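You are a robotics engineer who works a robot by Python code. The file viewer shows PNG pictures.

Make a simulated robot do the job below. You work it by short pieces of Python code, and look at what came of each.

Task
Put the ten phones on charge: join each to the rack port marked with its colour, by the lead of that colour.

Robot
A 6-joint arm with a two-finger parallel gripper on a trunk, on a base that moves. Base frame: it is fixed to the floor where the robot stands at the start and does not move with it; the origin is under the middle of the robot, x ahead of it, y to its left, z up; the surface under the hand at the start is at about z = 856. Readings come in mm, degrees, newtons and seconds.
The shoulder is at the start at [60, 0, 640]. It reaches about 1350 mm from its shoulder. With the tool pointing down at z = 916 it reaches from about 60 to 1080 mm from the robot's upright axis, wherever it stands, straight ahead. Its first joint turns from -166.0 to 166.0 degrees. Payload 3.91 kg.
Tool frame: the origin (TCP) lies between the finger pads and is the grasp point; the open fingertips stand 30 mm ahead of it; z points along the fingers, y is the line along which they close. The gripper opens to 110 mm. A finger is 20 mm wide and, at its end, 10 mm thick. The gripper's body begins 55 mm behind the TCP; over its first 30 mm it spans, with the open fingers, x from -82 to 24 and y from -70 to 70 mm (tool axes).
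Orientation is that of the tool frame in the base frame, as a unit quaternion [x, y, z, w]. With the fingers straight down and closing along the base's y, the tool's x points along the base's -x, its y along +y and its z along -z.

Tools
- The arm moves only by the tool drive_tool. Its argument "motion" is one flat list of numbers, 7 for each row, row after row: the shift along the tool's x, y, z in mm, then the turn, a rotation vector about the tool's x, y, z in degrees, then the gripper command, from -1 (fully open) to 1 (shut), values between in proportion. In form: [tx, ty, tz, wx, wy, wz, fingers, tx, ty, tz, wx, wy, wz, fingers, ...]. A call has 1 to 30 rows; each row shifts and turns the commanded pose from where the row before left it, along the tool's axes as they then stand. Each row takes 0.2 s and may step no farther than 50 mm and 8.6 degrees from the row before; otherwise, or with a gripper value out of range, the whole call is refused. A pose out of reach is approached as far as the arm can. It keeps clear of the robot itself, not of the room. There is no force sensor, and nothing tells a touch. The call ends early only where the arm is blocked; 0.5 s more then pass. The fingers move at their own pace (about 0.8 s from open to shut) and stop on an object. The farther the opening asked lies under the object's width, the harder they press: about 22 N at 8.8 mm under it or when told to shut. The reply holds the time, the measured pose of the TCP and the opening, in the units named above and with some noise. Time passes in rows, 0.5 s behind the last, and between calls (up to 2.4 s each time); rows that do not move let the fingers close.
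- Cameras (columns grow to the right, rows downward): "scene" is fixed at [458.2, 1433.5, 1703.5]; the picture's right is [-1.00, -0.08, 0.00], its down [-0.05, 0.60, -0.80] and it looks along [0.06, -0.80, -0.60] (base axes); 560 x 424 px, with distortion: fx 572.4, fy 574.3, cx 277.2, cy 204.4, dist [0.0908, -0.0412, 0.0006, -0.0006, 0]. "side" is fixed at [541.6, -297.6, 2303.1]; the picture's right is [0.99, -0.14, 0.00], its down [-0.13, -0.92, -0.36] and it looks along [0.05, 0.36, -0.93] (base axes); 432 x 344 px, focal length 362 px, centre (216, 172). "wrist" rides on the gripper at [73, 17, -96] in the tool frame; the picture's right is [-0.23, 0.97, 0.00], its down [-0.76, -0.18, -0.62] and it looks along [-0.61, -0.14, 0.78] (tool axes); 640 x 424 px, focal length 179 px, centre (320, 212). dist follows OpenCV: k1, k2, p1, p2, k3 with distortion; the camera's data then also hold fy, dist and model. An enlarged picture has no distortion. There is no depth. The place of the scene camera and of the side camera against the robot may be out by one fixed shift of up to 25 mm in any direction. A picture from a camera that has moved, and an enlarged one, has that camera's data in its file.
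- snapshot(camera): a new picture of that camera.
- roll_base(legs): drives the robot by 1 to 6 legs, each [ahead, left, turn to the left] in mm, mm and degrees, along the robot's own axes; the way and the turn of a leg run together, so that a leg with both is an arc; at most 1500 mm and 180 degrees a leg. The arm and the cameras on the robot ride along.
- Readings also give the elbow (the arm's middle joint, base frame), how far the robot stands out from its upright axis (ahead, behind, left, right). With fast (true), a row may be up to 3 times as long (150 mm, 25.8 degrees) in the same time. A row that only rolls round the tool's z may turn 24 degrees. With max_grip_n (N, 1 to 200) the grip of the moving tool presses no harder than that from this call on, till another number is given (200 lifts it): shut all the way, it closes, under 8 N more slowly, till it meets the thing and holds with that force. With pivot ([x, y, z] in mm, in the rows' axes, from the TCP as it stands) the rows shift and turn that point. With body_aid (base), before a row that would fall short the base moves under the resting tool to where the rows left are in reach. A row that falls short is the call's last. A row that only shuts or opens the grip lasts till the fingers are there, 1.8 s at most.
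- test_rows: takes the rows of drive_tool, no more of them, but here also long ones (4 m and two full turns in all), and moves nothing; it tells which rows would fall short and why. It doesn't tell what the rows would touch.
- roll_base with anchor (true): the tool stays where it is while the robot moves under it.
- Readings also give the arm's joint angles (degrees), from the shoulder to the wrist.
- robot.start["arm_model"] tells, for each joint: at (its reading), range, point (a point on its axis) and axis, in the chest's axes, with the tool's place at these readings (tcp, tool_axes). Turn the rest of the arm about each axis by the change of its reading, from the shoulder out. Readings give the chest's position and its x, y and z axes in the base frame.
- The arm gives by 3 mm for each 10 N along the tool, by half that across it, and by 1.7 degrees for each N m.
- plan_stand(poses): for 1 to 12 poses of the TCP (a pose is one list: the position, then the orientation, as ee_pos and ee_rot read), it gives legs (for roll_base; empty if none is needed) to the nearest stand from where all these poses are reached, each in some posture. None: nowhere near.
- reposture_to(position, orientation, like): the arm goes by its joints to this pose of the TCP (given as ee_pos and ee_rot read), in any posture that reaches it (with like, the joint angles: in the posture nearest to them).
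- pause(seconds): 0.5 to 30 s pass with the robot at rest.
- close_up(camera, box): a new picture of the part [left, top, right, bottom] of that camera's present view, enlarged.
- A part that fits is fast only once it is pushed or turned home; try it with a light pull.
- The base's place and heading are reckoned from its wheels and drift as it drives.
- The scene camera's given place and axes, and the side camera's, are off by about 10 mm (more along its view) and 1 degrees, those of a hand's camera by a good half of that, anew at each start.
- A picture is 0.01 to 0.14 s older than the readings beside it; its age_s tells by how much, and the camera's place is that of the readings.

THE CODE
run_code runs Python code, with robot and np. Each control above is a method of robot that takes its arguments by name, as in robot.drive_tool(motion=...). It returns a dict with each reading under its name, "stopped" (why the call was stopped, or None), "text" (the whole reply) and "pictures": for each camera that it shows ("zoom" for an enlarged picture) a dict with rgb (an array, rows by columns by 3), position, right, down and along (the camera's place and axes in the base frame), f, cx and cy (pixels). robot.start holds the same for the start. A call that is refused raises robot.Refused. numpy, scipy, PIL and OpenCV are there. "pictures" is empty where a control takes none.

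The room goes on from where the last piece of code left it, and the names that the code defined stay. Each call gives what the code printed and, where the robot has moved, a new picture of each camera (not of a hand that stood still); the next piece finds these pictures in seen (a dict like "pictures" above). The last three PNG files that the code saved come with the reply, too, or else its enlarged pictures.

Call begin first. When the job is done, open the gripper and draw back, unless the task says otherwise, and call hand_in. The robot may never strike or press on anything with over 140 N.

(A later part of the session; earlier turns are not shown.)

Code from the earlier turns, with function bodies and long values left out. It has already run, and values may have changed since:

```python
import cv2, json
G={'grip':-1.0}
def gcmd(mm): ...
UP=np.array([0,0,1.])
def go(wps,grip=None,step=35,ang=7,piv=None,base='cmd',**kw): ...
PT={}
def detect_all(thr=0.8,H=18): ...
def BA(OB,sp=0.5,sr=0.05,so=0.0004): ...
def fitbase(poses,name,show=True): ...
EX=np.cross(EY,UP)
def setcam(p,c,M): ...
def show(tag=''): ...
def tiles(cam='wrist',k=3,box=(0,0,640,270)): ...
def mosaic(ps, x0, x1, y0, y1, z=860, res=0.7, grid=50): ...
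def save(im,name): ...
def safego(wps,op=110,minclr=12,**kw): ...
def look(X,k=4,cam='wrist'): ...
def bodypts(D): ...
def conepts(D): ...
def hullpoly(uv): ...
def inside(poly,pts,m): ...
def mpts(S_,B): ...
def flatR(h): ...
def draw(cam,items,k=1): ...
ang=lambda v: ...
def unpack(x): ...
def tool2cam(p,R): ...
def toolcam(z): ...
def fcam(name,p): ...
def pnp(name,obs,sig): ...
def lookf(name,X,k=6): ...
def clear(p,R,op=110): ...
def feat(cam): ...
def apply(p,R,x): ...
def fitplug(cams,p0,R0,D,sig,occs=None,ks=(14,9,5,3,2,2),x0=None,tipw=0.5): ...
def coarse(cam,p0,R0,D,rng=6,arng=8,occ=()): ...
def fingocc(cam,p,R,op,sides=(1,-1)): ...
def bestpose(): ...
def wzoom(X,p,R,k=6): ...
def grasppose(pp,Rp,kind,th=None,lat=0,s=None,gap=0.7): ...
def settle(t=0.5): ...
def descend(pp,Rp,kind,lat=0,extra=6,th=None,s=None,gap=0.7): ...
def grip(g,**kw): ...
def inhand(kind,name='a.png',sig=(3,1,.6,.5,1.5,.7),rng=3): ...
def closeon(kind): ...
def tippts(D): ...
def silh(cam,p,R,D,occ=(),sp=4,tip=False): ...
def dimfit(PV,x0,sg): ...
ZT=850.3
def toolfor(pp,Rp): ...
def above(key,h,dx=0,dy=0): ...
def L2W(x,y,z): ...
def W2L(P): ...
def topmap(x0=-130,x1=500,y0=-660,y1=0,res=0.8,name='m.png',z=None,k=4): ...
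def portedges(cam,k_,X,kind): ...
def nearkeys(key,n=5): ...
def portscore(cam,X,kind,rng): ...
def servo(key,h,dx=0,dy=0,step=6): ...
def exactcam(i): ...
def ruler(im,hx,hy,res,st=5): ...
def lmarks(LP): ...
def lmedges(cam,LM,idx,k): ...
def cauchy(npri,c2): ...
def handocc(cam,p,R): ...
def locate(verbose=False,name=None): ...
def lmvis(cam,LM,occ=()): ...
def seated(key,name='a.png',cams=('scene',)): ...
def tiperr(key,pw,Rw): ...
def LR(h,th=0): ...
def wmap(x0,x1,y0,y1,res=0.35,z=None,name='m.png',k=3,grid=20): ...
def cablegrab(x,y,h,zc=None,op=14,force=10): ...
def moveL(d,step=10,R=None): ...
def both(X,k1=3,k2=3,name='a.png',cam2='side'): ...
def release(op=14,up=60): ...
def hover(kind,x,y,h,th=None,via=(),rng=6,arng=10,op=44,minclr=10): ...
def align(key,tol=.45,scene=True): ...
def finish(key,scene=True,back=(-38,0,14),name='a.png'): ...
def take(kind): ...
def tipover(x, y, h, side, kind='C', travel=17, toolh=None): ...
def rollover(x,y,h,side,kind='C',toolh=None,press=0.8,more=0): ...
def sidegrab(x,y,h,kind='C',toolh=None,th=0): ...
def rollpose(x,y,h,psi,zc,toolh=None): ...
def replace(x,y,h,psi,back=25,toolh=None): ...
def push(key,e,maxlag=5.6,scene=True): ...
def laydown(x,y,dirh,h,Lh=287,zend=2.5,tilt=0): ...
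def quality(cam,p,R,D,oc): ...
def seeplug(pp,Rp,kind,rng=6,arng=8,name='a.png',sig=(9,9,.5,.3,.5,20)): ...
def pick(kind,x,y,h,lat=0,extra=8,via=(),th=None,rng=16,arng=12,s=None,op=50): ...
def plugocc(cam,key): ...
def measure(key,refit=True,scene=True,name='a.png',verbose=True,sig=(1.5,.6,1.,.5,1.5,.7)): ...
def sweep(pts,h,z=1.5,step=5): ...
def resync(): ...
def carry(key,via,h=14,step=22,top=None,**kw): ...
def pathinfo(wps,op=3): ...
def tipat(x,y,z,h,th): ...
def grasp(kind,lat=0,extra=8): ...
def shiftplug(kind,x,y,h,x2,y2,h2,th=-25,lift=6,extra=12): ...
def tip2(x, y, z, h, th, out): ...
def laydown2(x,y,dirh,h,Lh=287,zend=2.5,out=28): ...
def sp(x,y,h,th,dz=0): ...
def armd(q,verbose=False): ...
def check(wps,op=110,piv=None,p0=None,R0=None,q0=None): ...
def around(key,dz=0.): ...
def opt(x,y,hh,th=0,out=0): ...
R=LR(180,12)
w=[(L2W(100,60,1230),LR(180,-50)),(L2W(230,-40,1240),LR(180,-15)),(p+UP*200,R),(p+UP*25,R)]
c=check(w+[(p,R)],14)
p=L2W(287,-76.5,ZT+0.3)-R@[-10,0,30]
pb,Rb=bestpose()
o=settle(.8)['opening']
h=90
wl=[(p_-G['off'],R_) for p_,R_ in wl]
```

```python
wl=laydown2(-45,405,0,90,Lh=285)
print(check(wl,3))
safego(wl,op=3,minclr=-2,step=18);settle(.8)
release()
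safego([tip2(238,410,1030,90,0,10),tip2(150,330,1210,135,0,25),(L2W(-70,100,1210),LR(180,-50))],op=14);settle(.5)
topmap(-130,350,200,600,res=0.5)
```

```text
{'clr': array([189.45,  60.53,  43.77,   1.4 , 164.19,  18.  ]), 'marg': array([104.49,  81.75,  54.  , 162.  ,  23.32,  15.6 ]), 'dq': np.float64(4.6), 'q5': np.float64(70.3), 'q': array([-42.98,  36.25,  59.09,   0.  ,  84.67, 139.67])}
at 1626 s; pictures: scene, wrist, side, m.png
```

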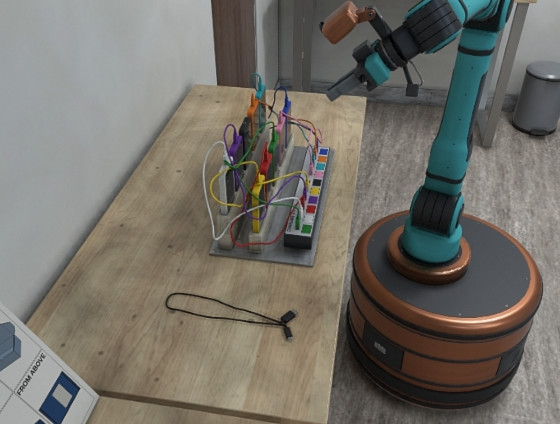

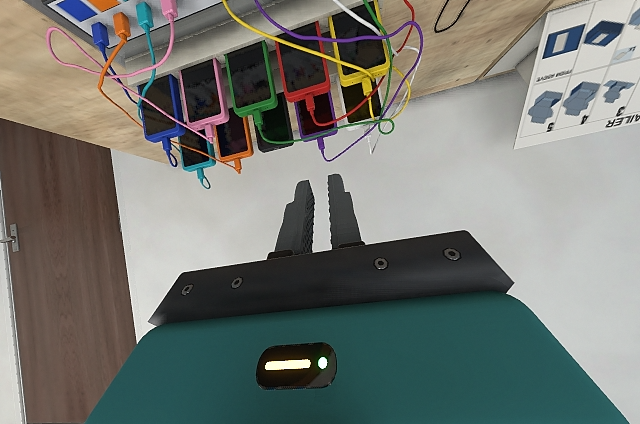

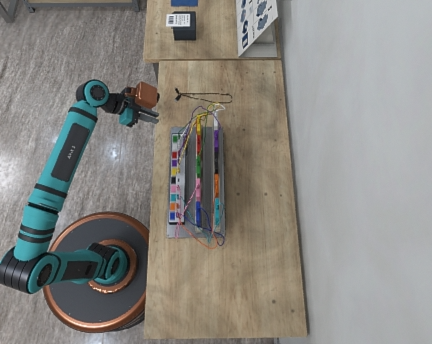

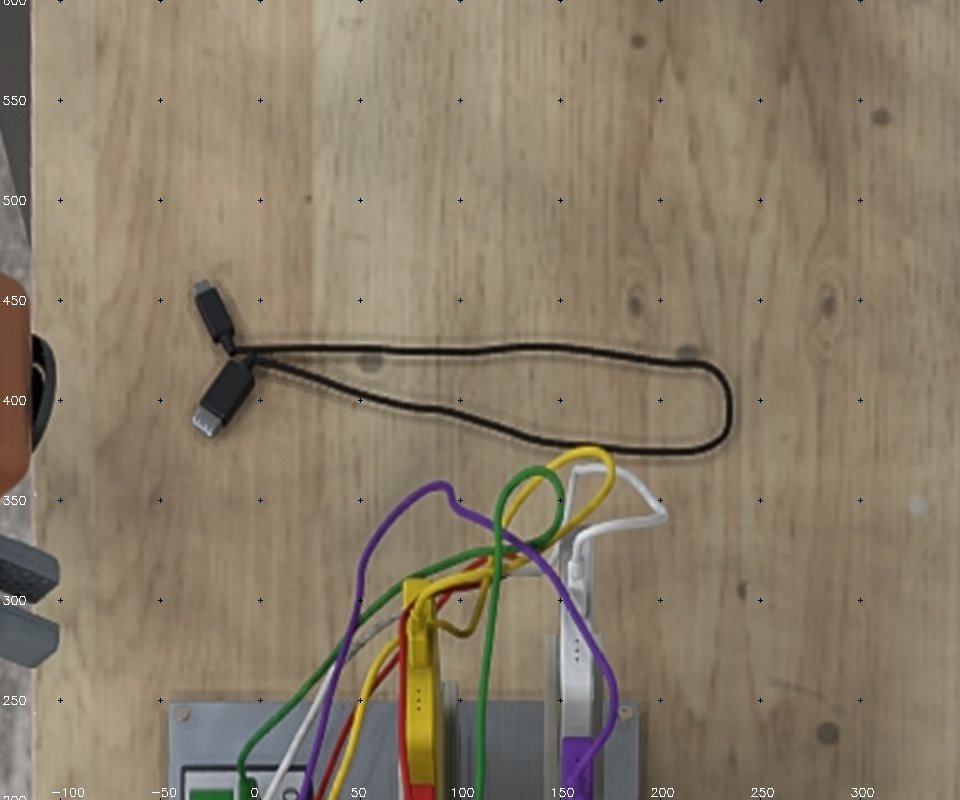

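```python
safego([(L2W(-70,300,1160),LR(185,-45)),tipat(-20,400,1020,215,-25),tipat(-18,405,915,230,-25)],op=80,grip=gcmd(80));settle(.8)
wmap(-80,60,360,480,res=0.22)
```

```text
at 1631 s; pictures: scene, wrist, side, m.png
```

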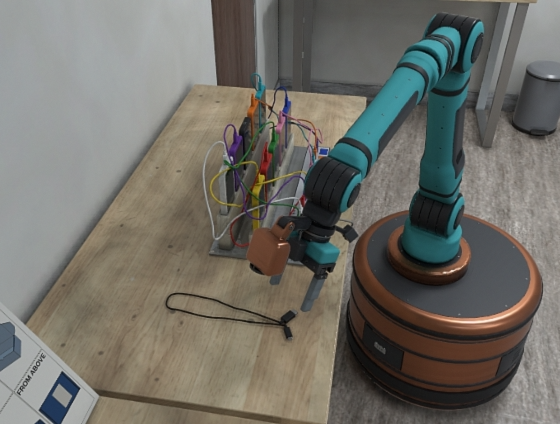

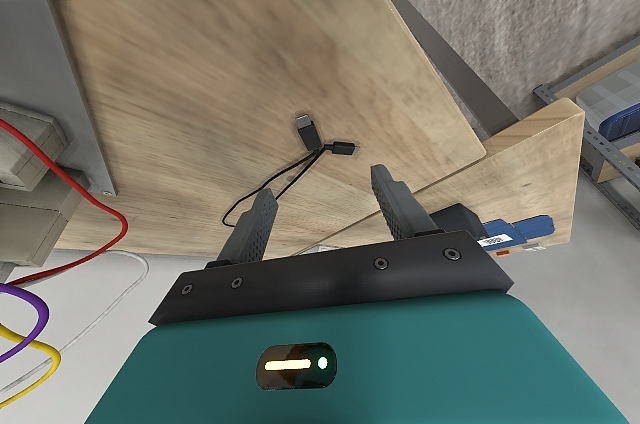

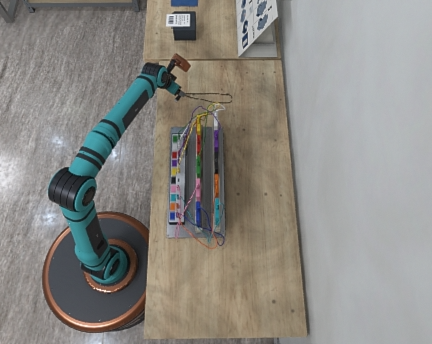

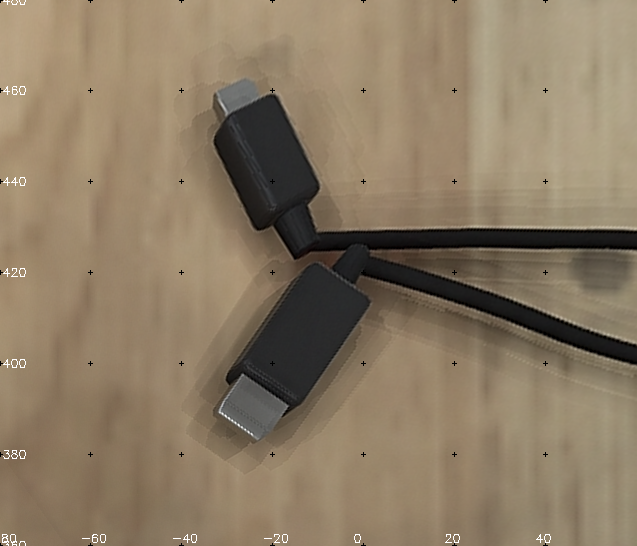

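```python
shiftplug('A',-16,403,237,-38,370,186,extra=10)
safego([tipat(-25,430,920,150,-25)],op=30)
shiftplug('C',-22.5,444,113,-38,418,180,extra=10)
go([(G['cp'],G['cR'])]*2,grip=gcmd(80));settle(.8)
wmap(-90,70,330,460,res=0.25)
```

```text
height over aim -0.03735066936758358
opening 15.0
height over aim 0.9558526680392561
opening 11.3
at 1661 s; pictures: scene, wrist, side, m.png
```

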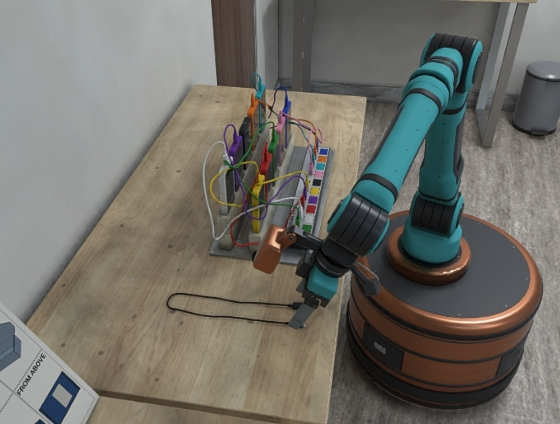

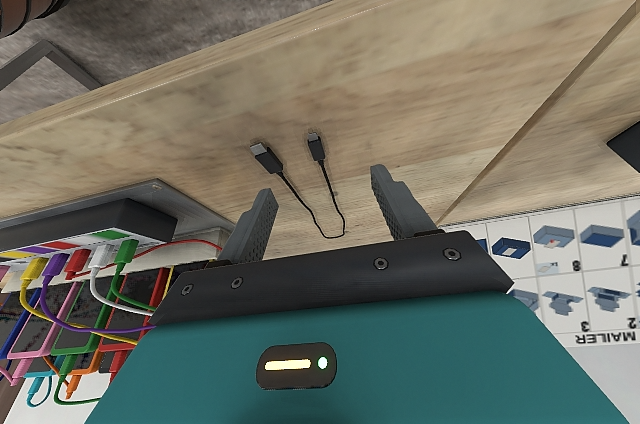

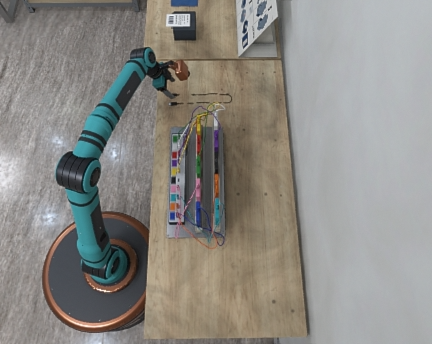

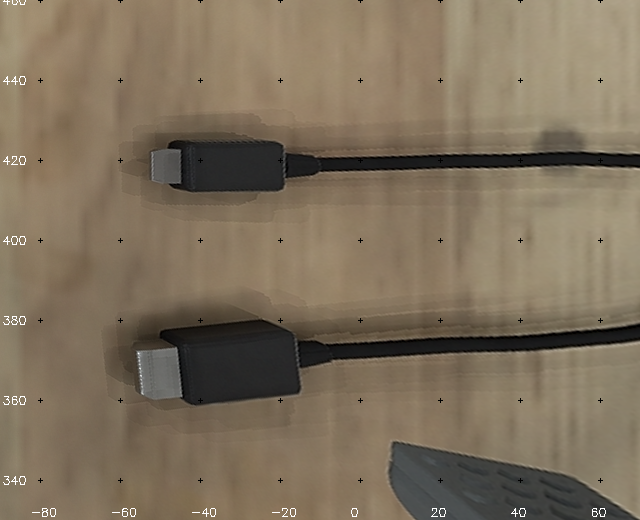

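```python
pick('A',-34,369,186,via=[tipat(-38,385,960,184,0)],rng=8,arng=10,op=44)
safego([(L2W(-45,365,950),LR(182,8)),(L2W(-55,300,1005),LR(180,-32)),(L2W(-60,200,1010),LR(180,-58)),(L2W(-60,60,1005),LR(180,-62)),(L2W(-52,-15,990),LR(180,-62))],op=16,step=20,ang=6);settle(.8)
both(L2W(20,200,930),2.2,2.5,name='b.png')
```

```text
plug [-35.27 371.02 854.38] 185.9 q 0.77 tilt [ 0.3  -0.25] off [-0.65  1.78  0.59]
local [-35.27 371.02 854.38] 185.9
plug [-34.89 370.37 854.62] 185.9 q 0.67 tilt [ 0.13 -0.09] off [0.18 1.77 1.54]
plug [-35.19 370.41 854.26] 186.1 q 0.76 tilt [ 0.08 -0.13] off [-0.77  1.74  1.03]
open 24.1 corner in plug frame [ 5.65 -0.08  0.78]
in hand [11.29 -0.   36.94] tilt 27.6 {'n': 192, 'inl': 0.58, 'med': 0.59, 'x': array([-0.,  0.,  0., -0., -0., -0.])} open 15.2
at 1679 s; pictures: scene, wrist, side, a.png, b.png
```

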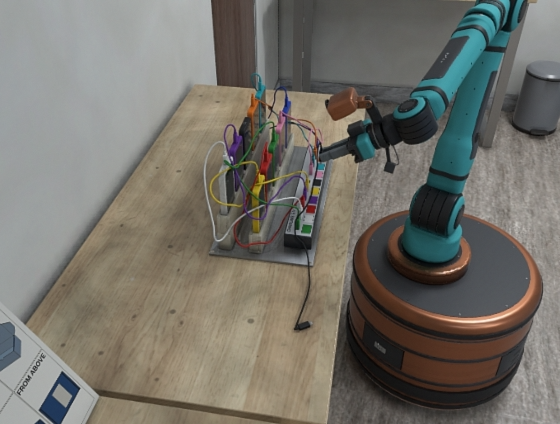

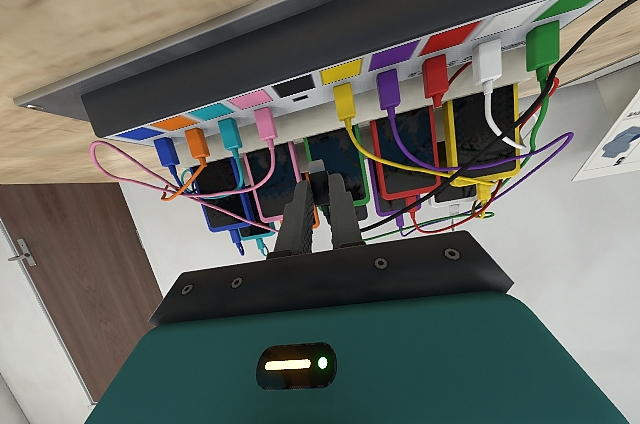

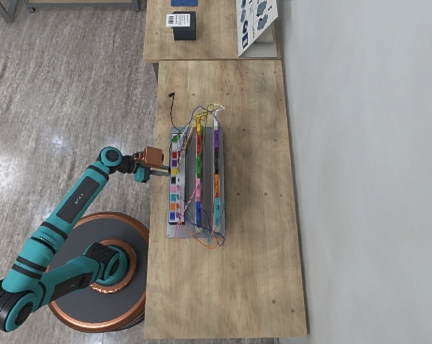

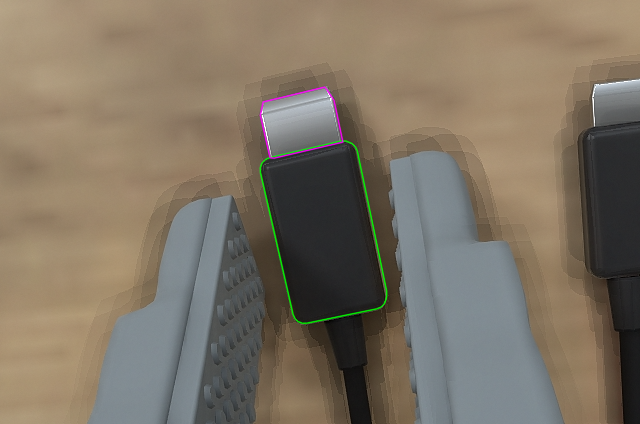

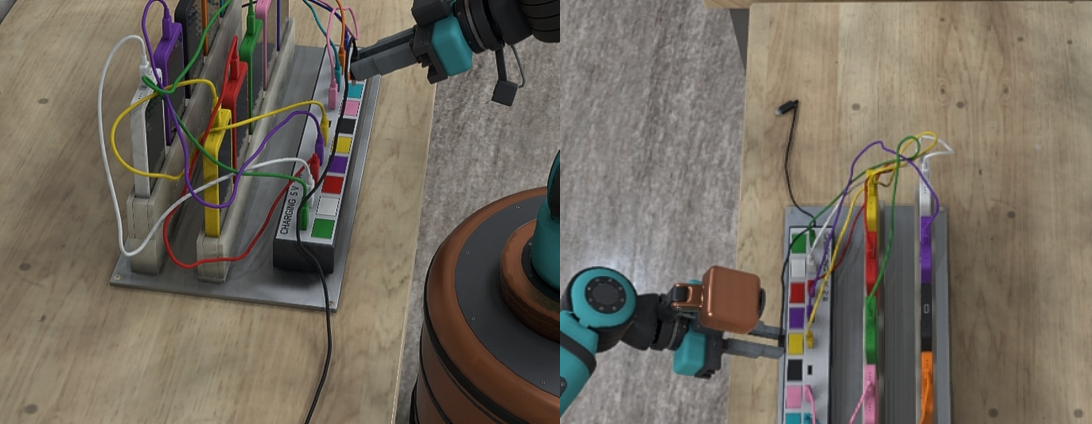

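```python
carry('r_black',[(L2W(-38,-19,970),LR(180,-62))],top=12)
e=align('r_black');print(G['fit']['inl'])
```

```text
loc {'n': 178, 'inl': 0.74, 'med': 0.22, 'x': array([-0.35, -0.3 , -0.18,  0.04, -0.01,  0.03])}
fit 0.85 [-0.01  0.08  0.22  0.07 -1.3   0.3 ] rel [11.38 -0.08 36.74] 26.3
tip [-2.56 -0.81 13.46] ang [-0.05  1.77 -0.34] offz 1.2 loc 178 0.74
tip [-0.23  0.89  3.8 ] ang [-0.33  0.03  0.06] offz 0.9 loc 158 0.75
tip [ 0.05 -0.14  1.59] ang [-0.34  0.01  0.02] offz 0.5 loc 152 0.8
0.84
at 1684 s; pictures: scene, wrist, side, a.png
```

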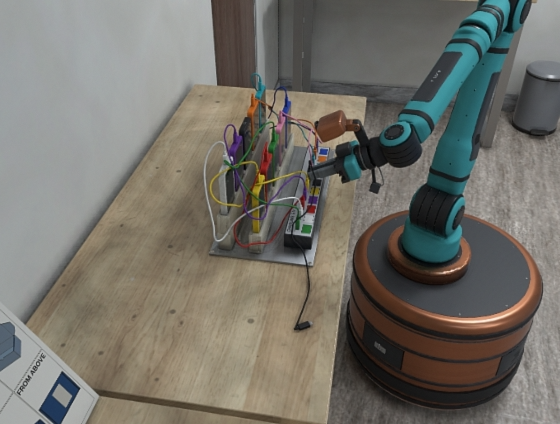

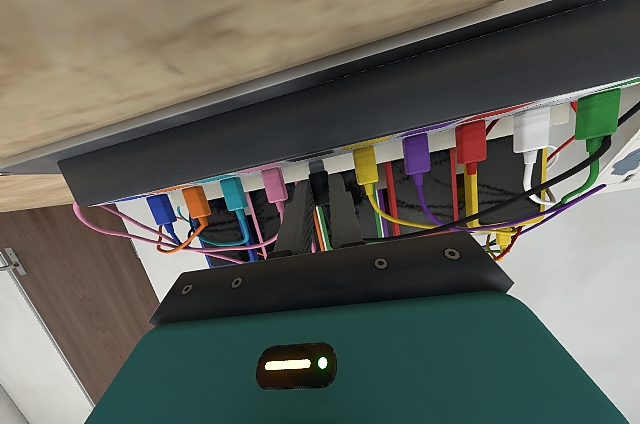

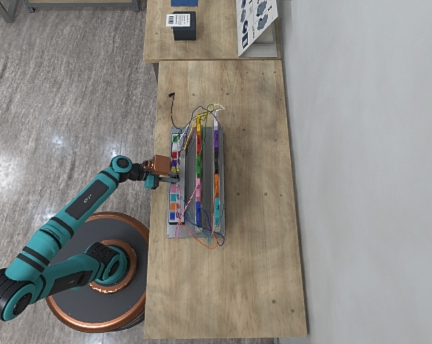

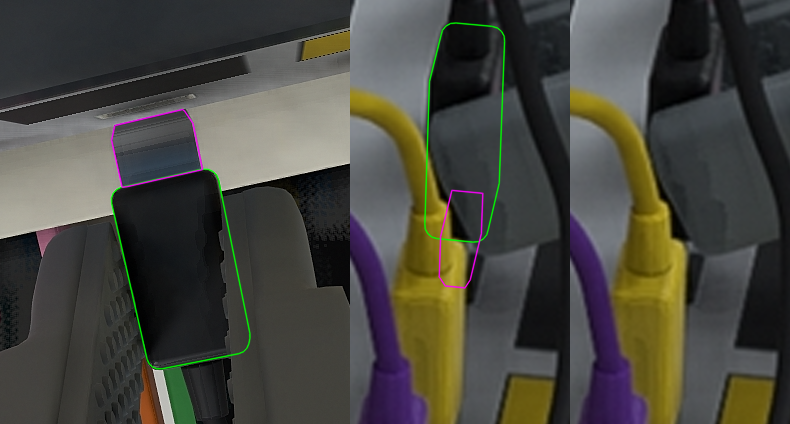

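```python
ok=push('r_black',e+np.array([0,-.2,0]))
print(ok)
if ok: finish('r_black')
```

```text
tip [-0.06 -0.69 -1.58] ang [-0.52 -0.14  0.05] offz 1.8 loc 48 0.71
tip [-0.13 -0.83 -2.78] ang [-0.63 -0.3   0.07] offz 3.0 loc 48 0.67
tip [-0.16 -0.72 -4.74] ang [-0.44 -0.52  0.09] offz 3.5 loc 52 0.65
tip [-0.2  -0.59 -7.91] ang [-0.52 -0.43  0.03] offz 2.7 loc 27 0.7
tip [-0.18 -0.58 -9.46] ang [-0.48 -0.78  0.03] offz 3.5 loc 26 0.65
tip [-0.1  -0.62 -9.85] ang [-0.49 -1.    0.02] offz 5.5 loc 26 0.73
end: proud by -1.00, lag 5.0, slip 0.13
True
pull: tip [-0.12 -0.69 -9.71] ang [-0.61 -0.13  0.04] offz -0.2 loc 26 0.69
r_black front face [ 0.02 -0.5  -0.26] angles [-0.17 -0.39 -0.16] 0.85
at 1700 s; pictures: scene, wrist, side, a.png
```

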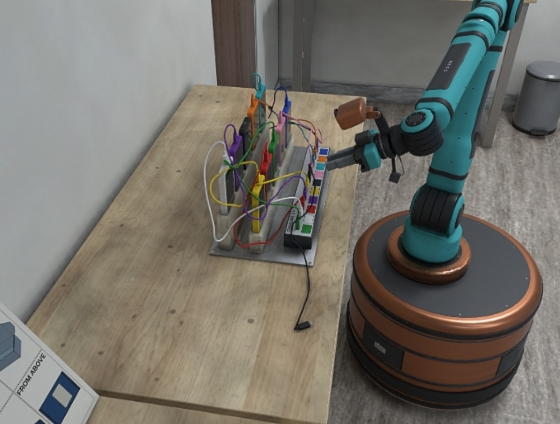

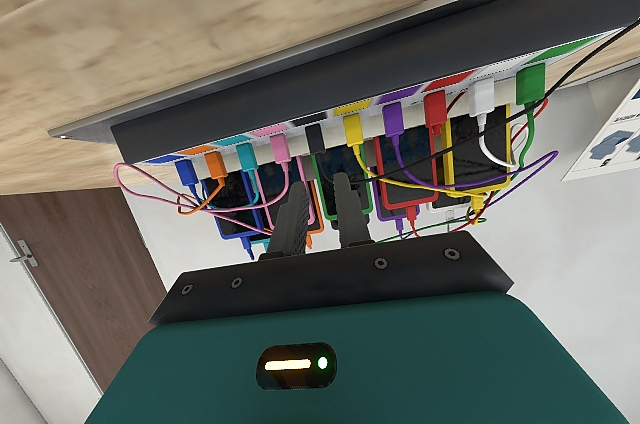

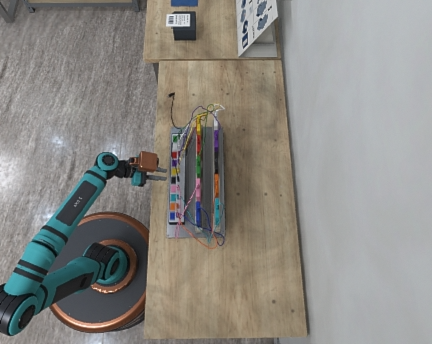

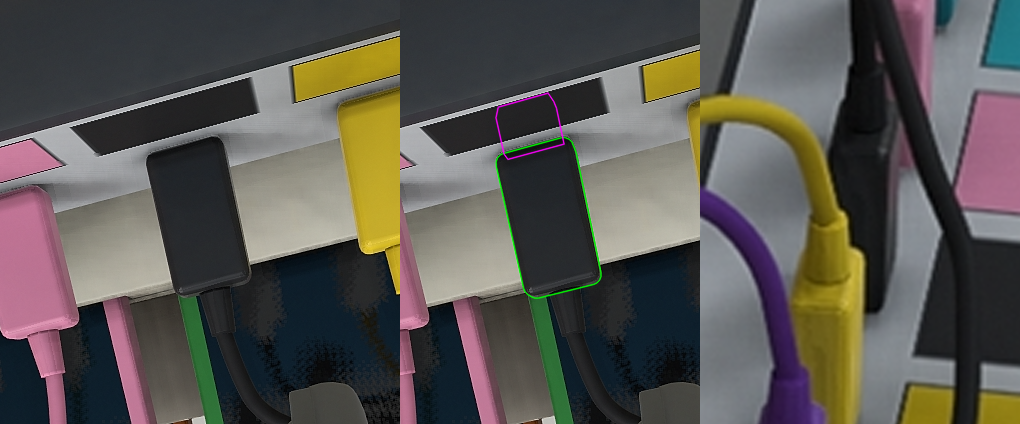

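```python
resync()
safego([(L2W(-100,-19,1040),LR(180,-58)),(L2W(-100,200,1080),LR(180,-50)),tipat(-50,400,1020,200,-28),tipat(-45,408,915,210,-25)],op=80,grip=gcmd(80));settle(.8)
wmap(-100,40,340,460,res=0.22)
both(L2W(-40,400,860),5,5,name='b.png')
```

```text
resync [-3.74  2.25 -0.19] [ 0.38  0.15 -0.15]
at 1706 s; pictures: scene, wrist, side, m.png, b.png
```

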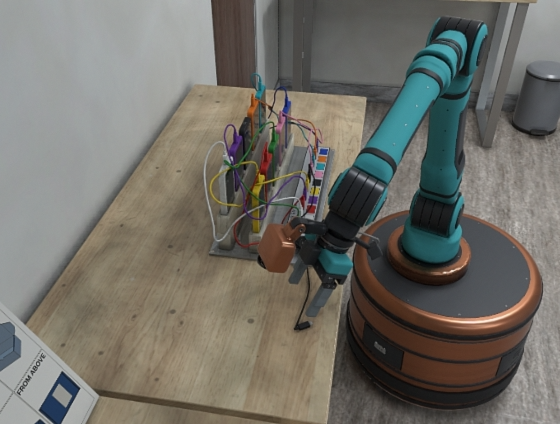

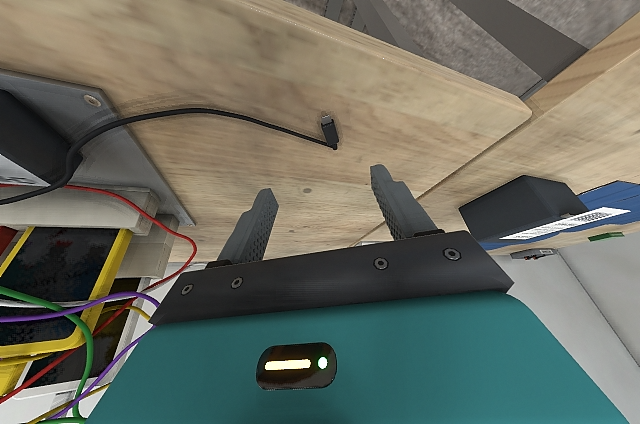

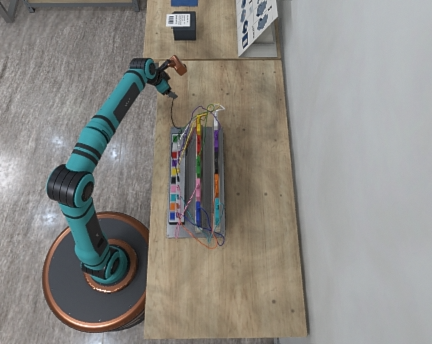

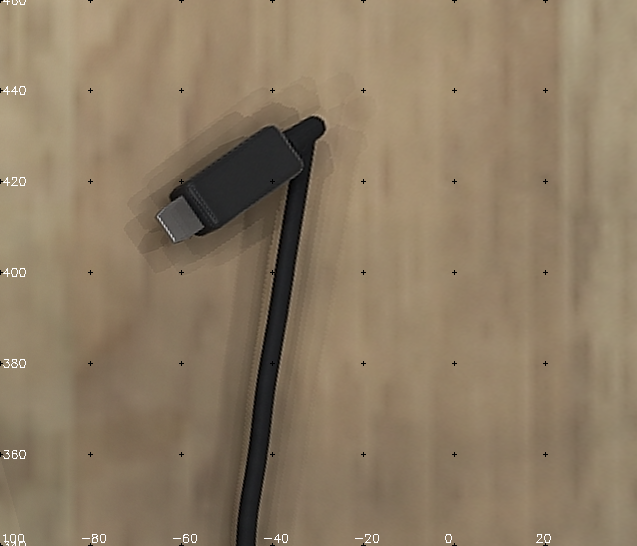

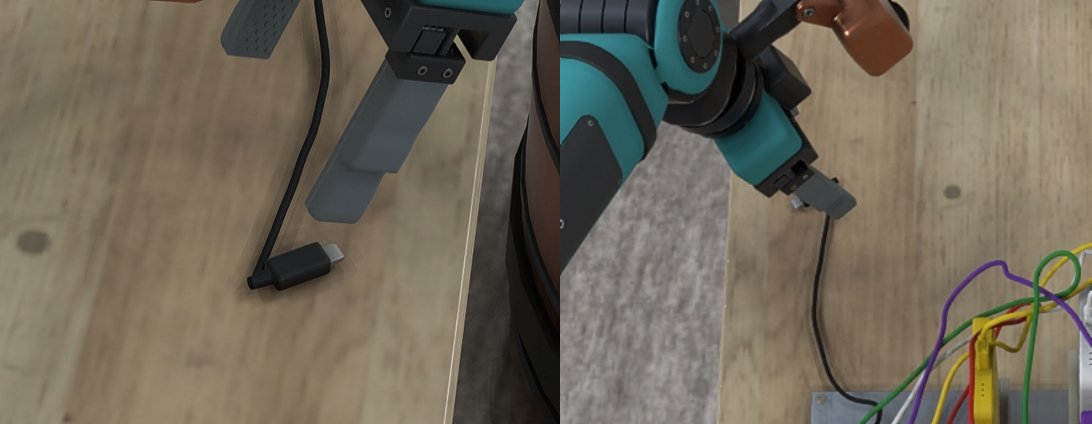

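```python
shiftplug('C',-50.5,418,213,-35,445,145,extra=9)
go([(G['cp'],G['cR'])]*2,grip=gcmd(80));settle(.8)
wmap(-90,50,370,490,res=0.22)
```

```text
height over aim 0.7676125730225749
opening 11.6
at 1721 s; pictures: scene, wrist, side, m.png
```

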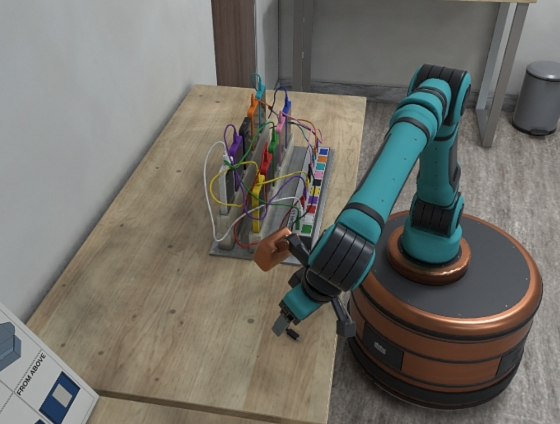

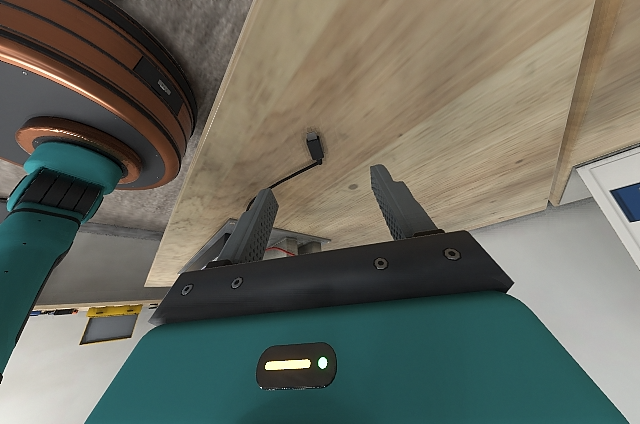

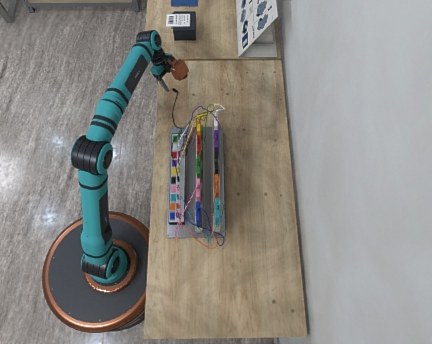

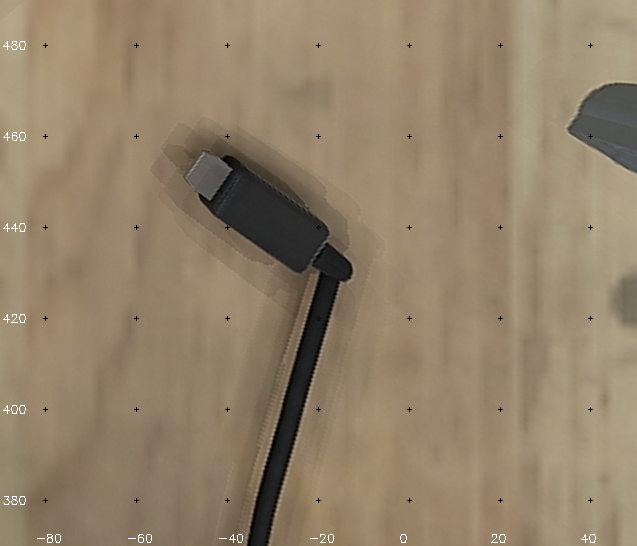

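```python
pick('C',-32.5,443,147,via=[tipat(-33,443,970,147,0)],rng=8,arng=10,op=44)
via=[(L2W(-45,410,970),LR(160,5)),(L2W(-55,330,1080),LR(178,-35)),(L2W(-35,200,1160),LR(180,-58)),(L2W(30,60,1180),LR(180,-62)),(L2W(105,3,1155),LR(180,-62))]
carry('p_black',via,top=35)
```

```text
plug [-33.59 444.69 854.  ] 144.7 q 1.0 tilt [ 0.2  -0.18] off [ 2.98 -2.48 -1.53]
local [-33.59 444.69 854.  ] 144.7
plug [-33.84 444.46 854.14] 144.6 q 0.98 tilt [ 0.1  -0.04] off [ 3.24 -2.65 -0.05]
plug [-33.44 444.   854.26] 145.2 q 0.84 tilt [0.   0.01] off [ 3.33 -2.94 -0.28]
open 20.1 corner in plug frame [2.02 0.29 0.45]
in hand [10.78 -0.   36.94] tilt 27.6 {'n': 145, 'inl': 0.74, 'med': 0.45, 'x': array([-0.,  0.,  0., -0.,  0., -0.])} open 11.7
loc {'n': 72, 'inl': 0.99, 'med': 0.13, 'x': array([-0.51,  0.81,  0.17,  0.  ,  0.01,  0.02])}
fit 0.61 [ 0.06  0.16 -0.31  0.02 -0.98  0.14] rel [10.69 -0.16 37.24] 26.6
tip [-3.21  1.7  14.15] ang [-0.28  0.92 -0.16] offz 0.4 loc 72 0.99
at 1740 s; pictures: scene, wrist, side, a.png
```

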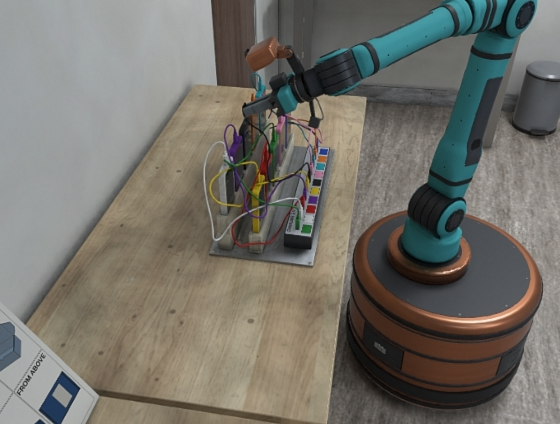

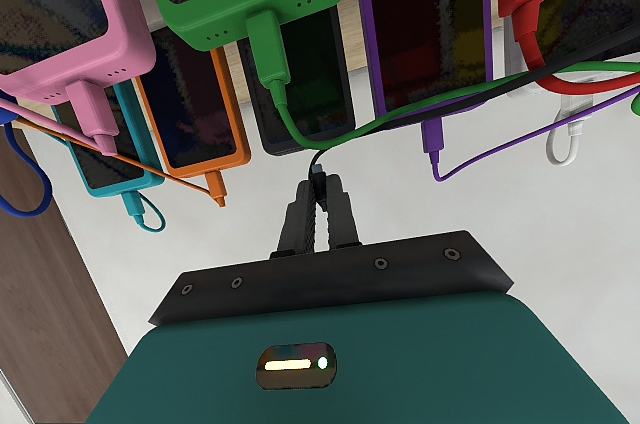

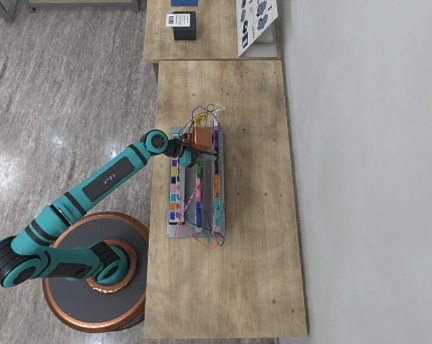

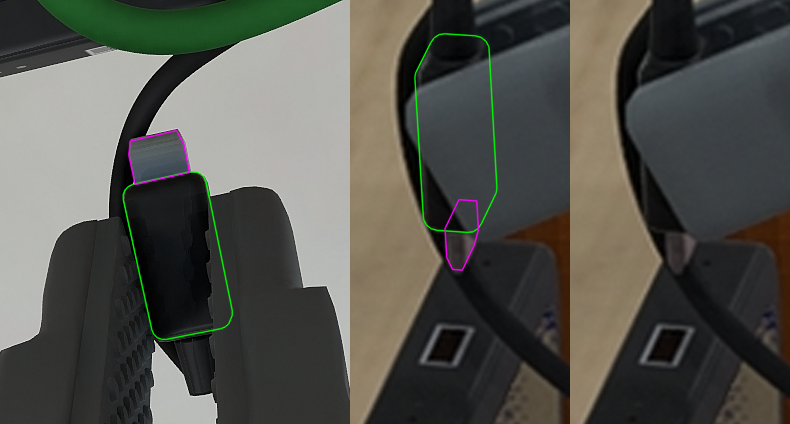

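```python
a=lookf('scene',L2W(100,80,1030),4)['rgb'];b=lookf('scene',L2W(140,10,1075),6)['rgb'];c=lookf('side',L2W(100,100,1040),3.5)['rgb']
save(np.hstack([cv2.resize(a,None,fx=1.5,fy=1.5,interpolation=cv2.INTER_CUBIC),cv2.resize(b,None,fx=1.5,fy=1.5,interpolation=cv2.INTER_CUBIC)]),'a.png')
save(cv2.resize(c,None,fx=2,fy=2,interpolation=cv2.INTER_CUBIC),'b.png')
z=robot.close_up(camera='wrist',box=[250,20,640,278])['pictures']['zoom']['rgb'];save(z,'m.png')
```

```text
at 1740 s; pictures: a.png, b.png, m.png
```

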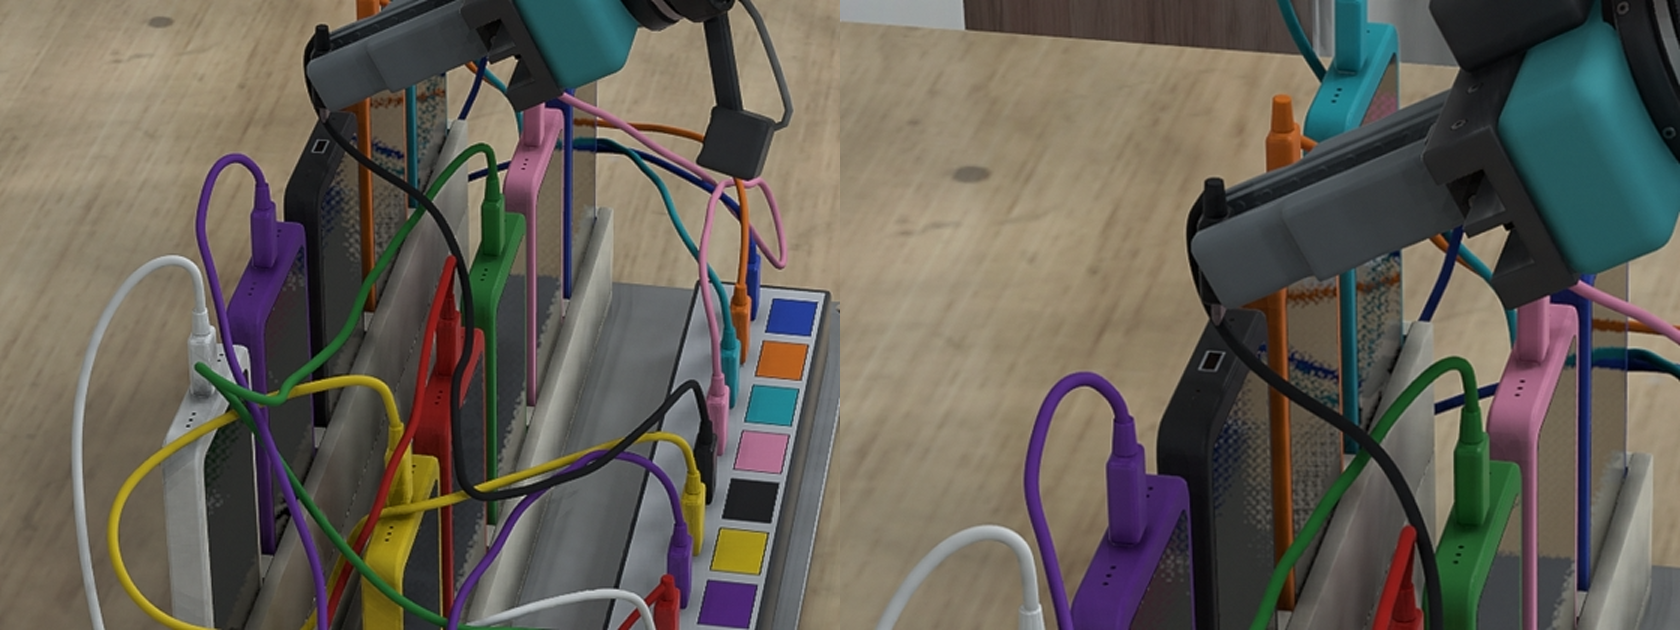

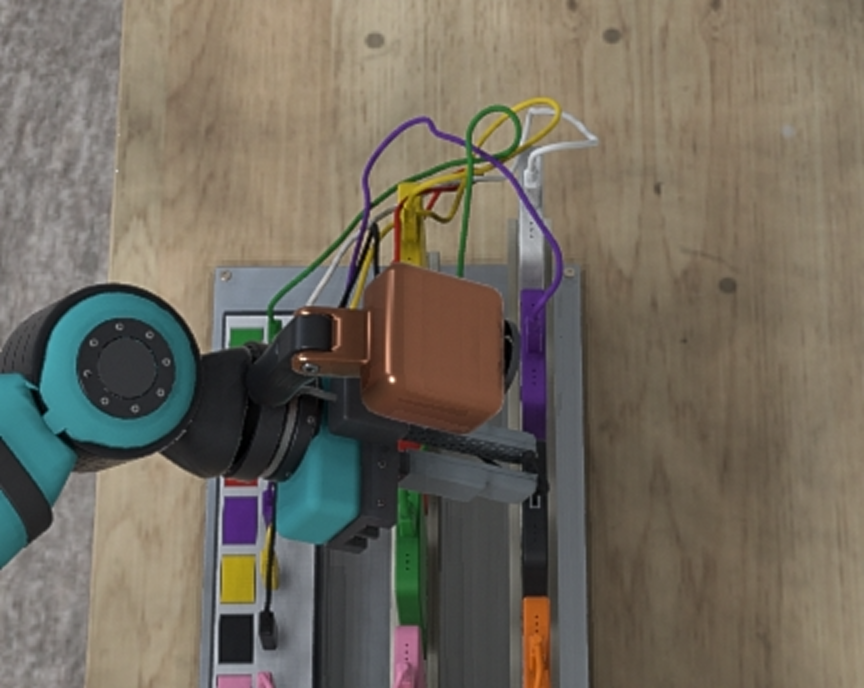

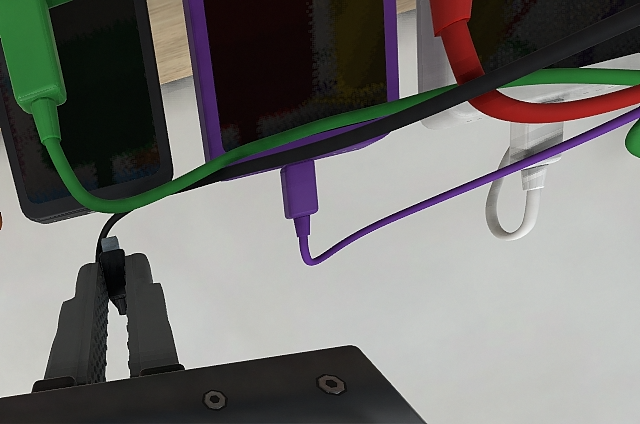

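```python
w=[(L2W(105,3,1160),LR(180,-62)),(L2W(30,60,1180),LR(180,-62)),(L2W(-35,200,1160),LR(180,-58)),(L2W(-55,330,1110),LR(175,-30)),(L2W(-45,410,1080),LR(135,10)),(L2W(-30,430,1080),LR(95,45))]
print(check(w,12))
safego(w,op=12,step=22,ang=6);settle(1.5)
p,R=bestpose();pw=p+R@G['rel'][0];Rw=R@G['rel'][1];tail=pw-Rw[:,0]*34
print('tail',W2L(tail),'dist',np.linalg.norm(tail-PT['r_black']-UP*38))
both(tail-UP*40,3,3)
```

```text
{'clr': array([170.  ,  83.68,  43.87, 181.62, 325.08, 174.  ]), 'marg': array([ 97.64,  67.64,  35.84, 105.74,  22.11,  39.69]), 'dq': np.float64(5.1), 'q5': np.float64(48.8), 'q': array([-53.02,   9.29,  84.87,  31.63,  51.2 , 132.31])}
tail [ -27.26  429.62 1048.55] dist 464.70094883890175
at 1751 s; pictures: scene, wrist, side, a.png
```

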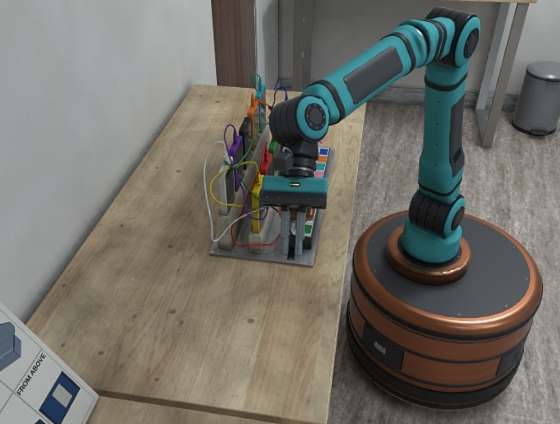

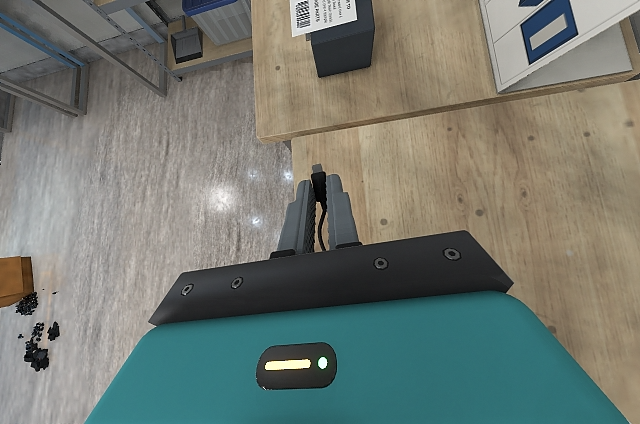

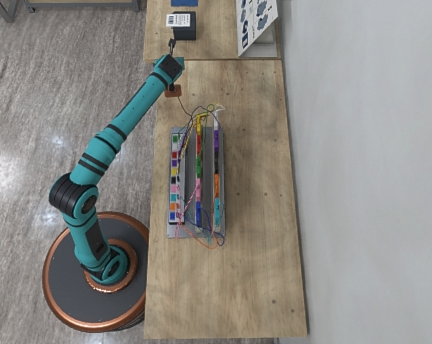

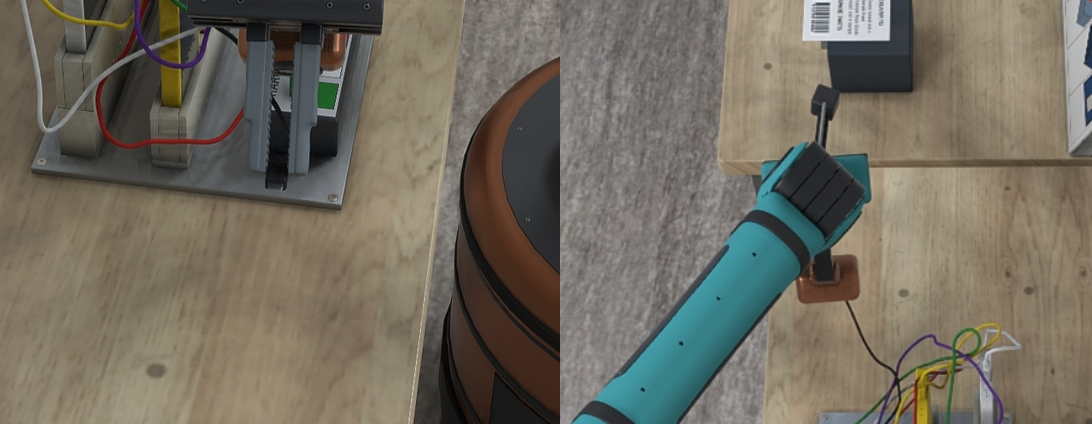

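```python
z=robot.close_up(camera='wrist',box=[230,150,410,270])['pictures']['zoom']['rgb']
a=lookf('scene',L2W(20,230,980),4)['rgb']
save(np.hstack([z,a]),'a.png')
c=lookf('side',L2W(30,230,980),4)['rgb'];save(cv2.resize(c,None,fx=2,fy=2,interpolation=cv2.INTER_CUBIC),'b.png')
```

```text
Traceback (most recent call last):
  File "code179", line 3, in <module>
    save(np.hstack([z,a]),'a.png')
         ~~~~~~~~~^^^^^^^
ValueError: all the input array dimensions except for the concatenation axis must match exactly, but along dimension 0, the array at index 0 has size 424 and the array at index 1 has size 420
at 1751 s; pictures: 4154_zoom.png, 4155_zoom.png
```

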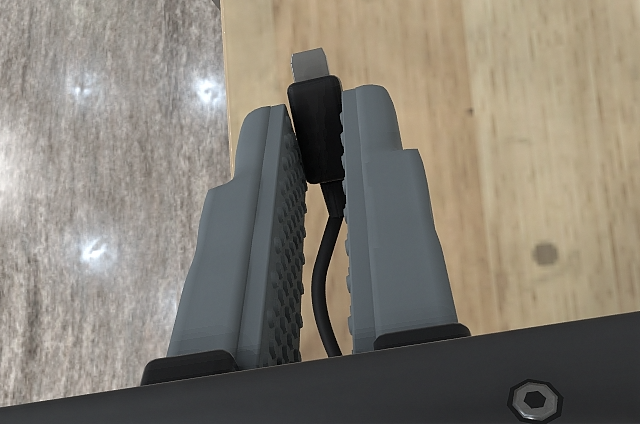

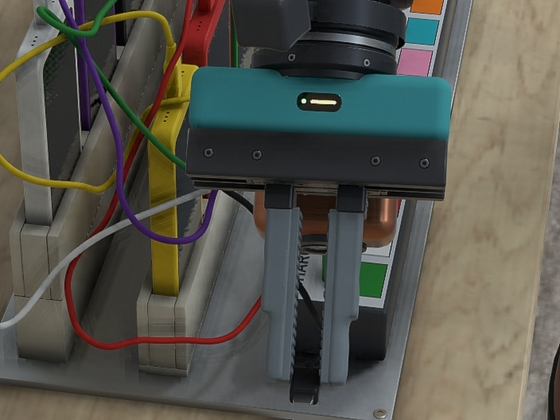

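```python
w=[(L2W(-50,385,1075),LR(118,22)),(L2W(-70,325,1075),LR(150,-8)),(L2W(-80,265,1085),LR(175,-40)),(L2W(-70,200,1110),LR(180,-60))]
print(check(w,12))
safego(w,op=12,step=15,ang=5);settle(1.2)
p,R=bestpose();pw=p+R@G['rel'][0]
z=robot.close_up(camera='wrist',box=[200,130,470,309])['pictures']['zoom']['rgb']
a=lookf('scene',pw+EX*40-UP*10,4)['rgb']
save(np.hstack([z[:420],a[:420]]),'a.png')
```

```text
{'clr': array([169.52,  82.66, 112.27, 189.05, 406.1 , 183.  ]), 'marg': array([ 93.71,  77.16,  42.98, 103.21,  22.11,  41.32]), 'dq': np.float64(5.3), 'q5': np.float64(56.2), 'q': array([-70.29,  -6.84, 104.02, -60.79,  75.17,  89.79])}
at 1759 s; pictures: scene, wrist, side, a.png
```

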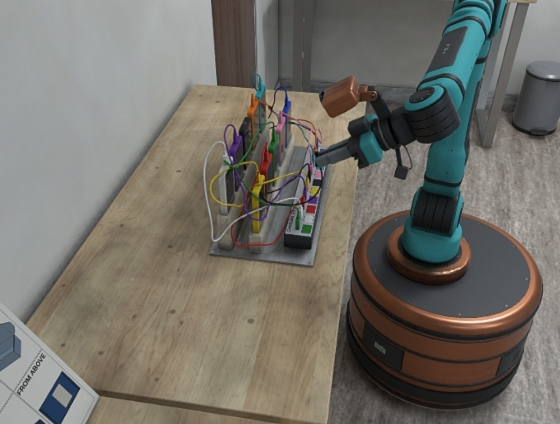

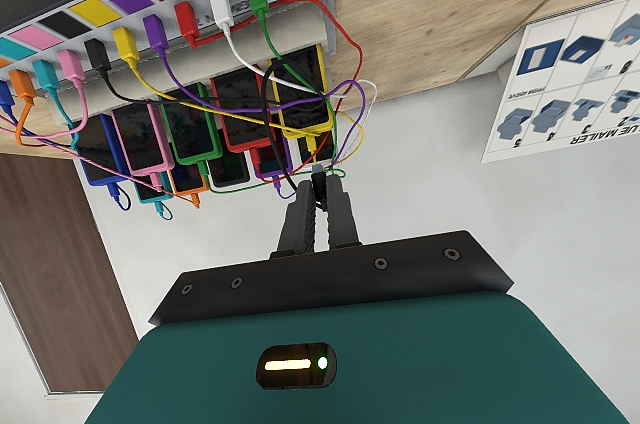

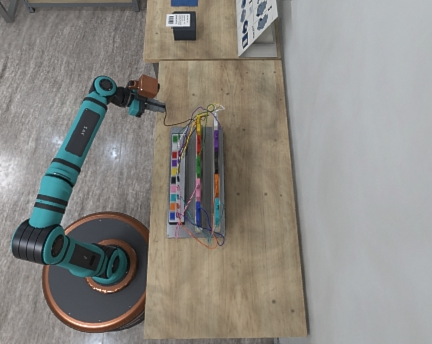

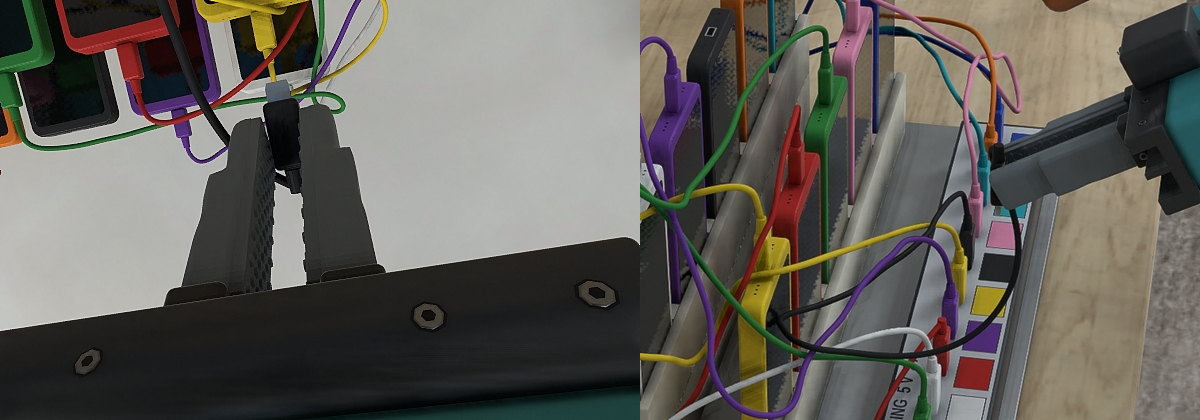

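```python
w=[(L2W(-60,160,1200),LR(180,-60)),(L2W(-30,0,1270),LR(180,-60)),(L2W(0,-150,1250),LR(180,-60)),(L2W(20,-200,1230),LR(180,-60))]
print(check(w,12))
safego(w,op=12,step=18,ang=5);settle(1.5)
z=robot.close_up(camera='wrist',box=[160,0,500,225])['pictures']['zoom']['rgb']
a=lookf('scene',L2W(40,-60,1080),2.5)['rgb']
save(np.hstack([z[:420],a[:420]]),'a.png')
```

```text
{'clr': array([215.89, 155.43, 185.19, 240.33, 424.02, 325.  ]), 'marg': array([ 94.23,  50.75,  37.01, 103.76,  36.87,  84.63]), 'dq': np.float64(4.3), 'q5': np.float64(51.0), 'q': array([-21.29, -33.25, 109.99, -31.52,  50.97,  36.  ])}
at 1767 s; pictures: scene, wrist, side, a.png
```

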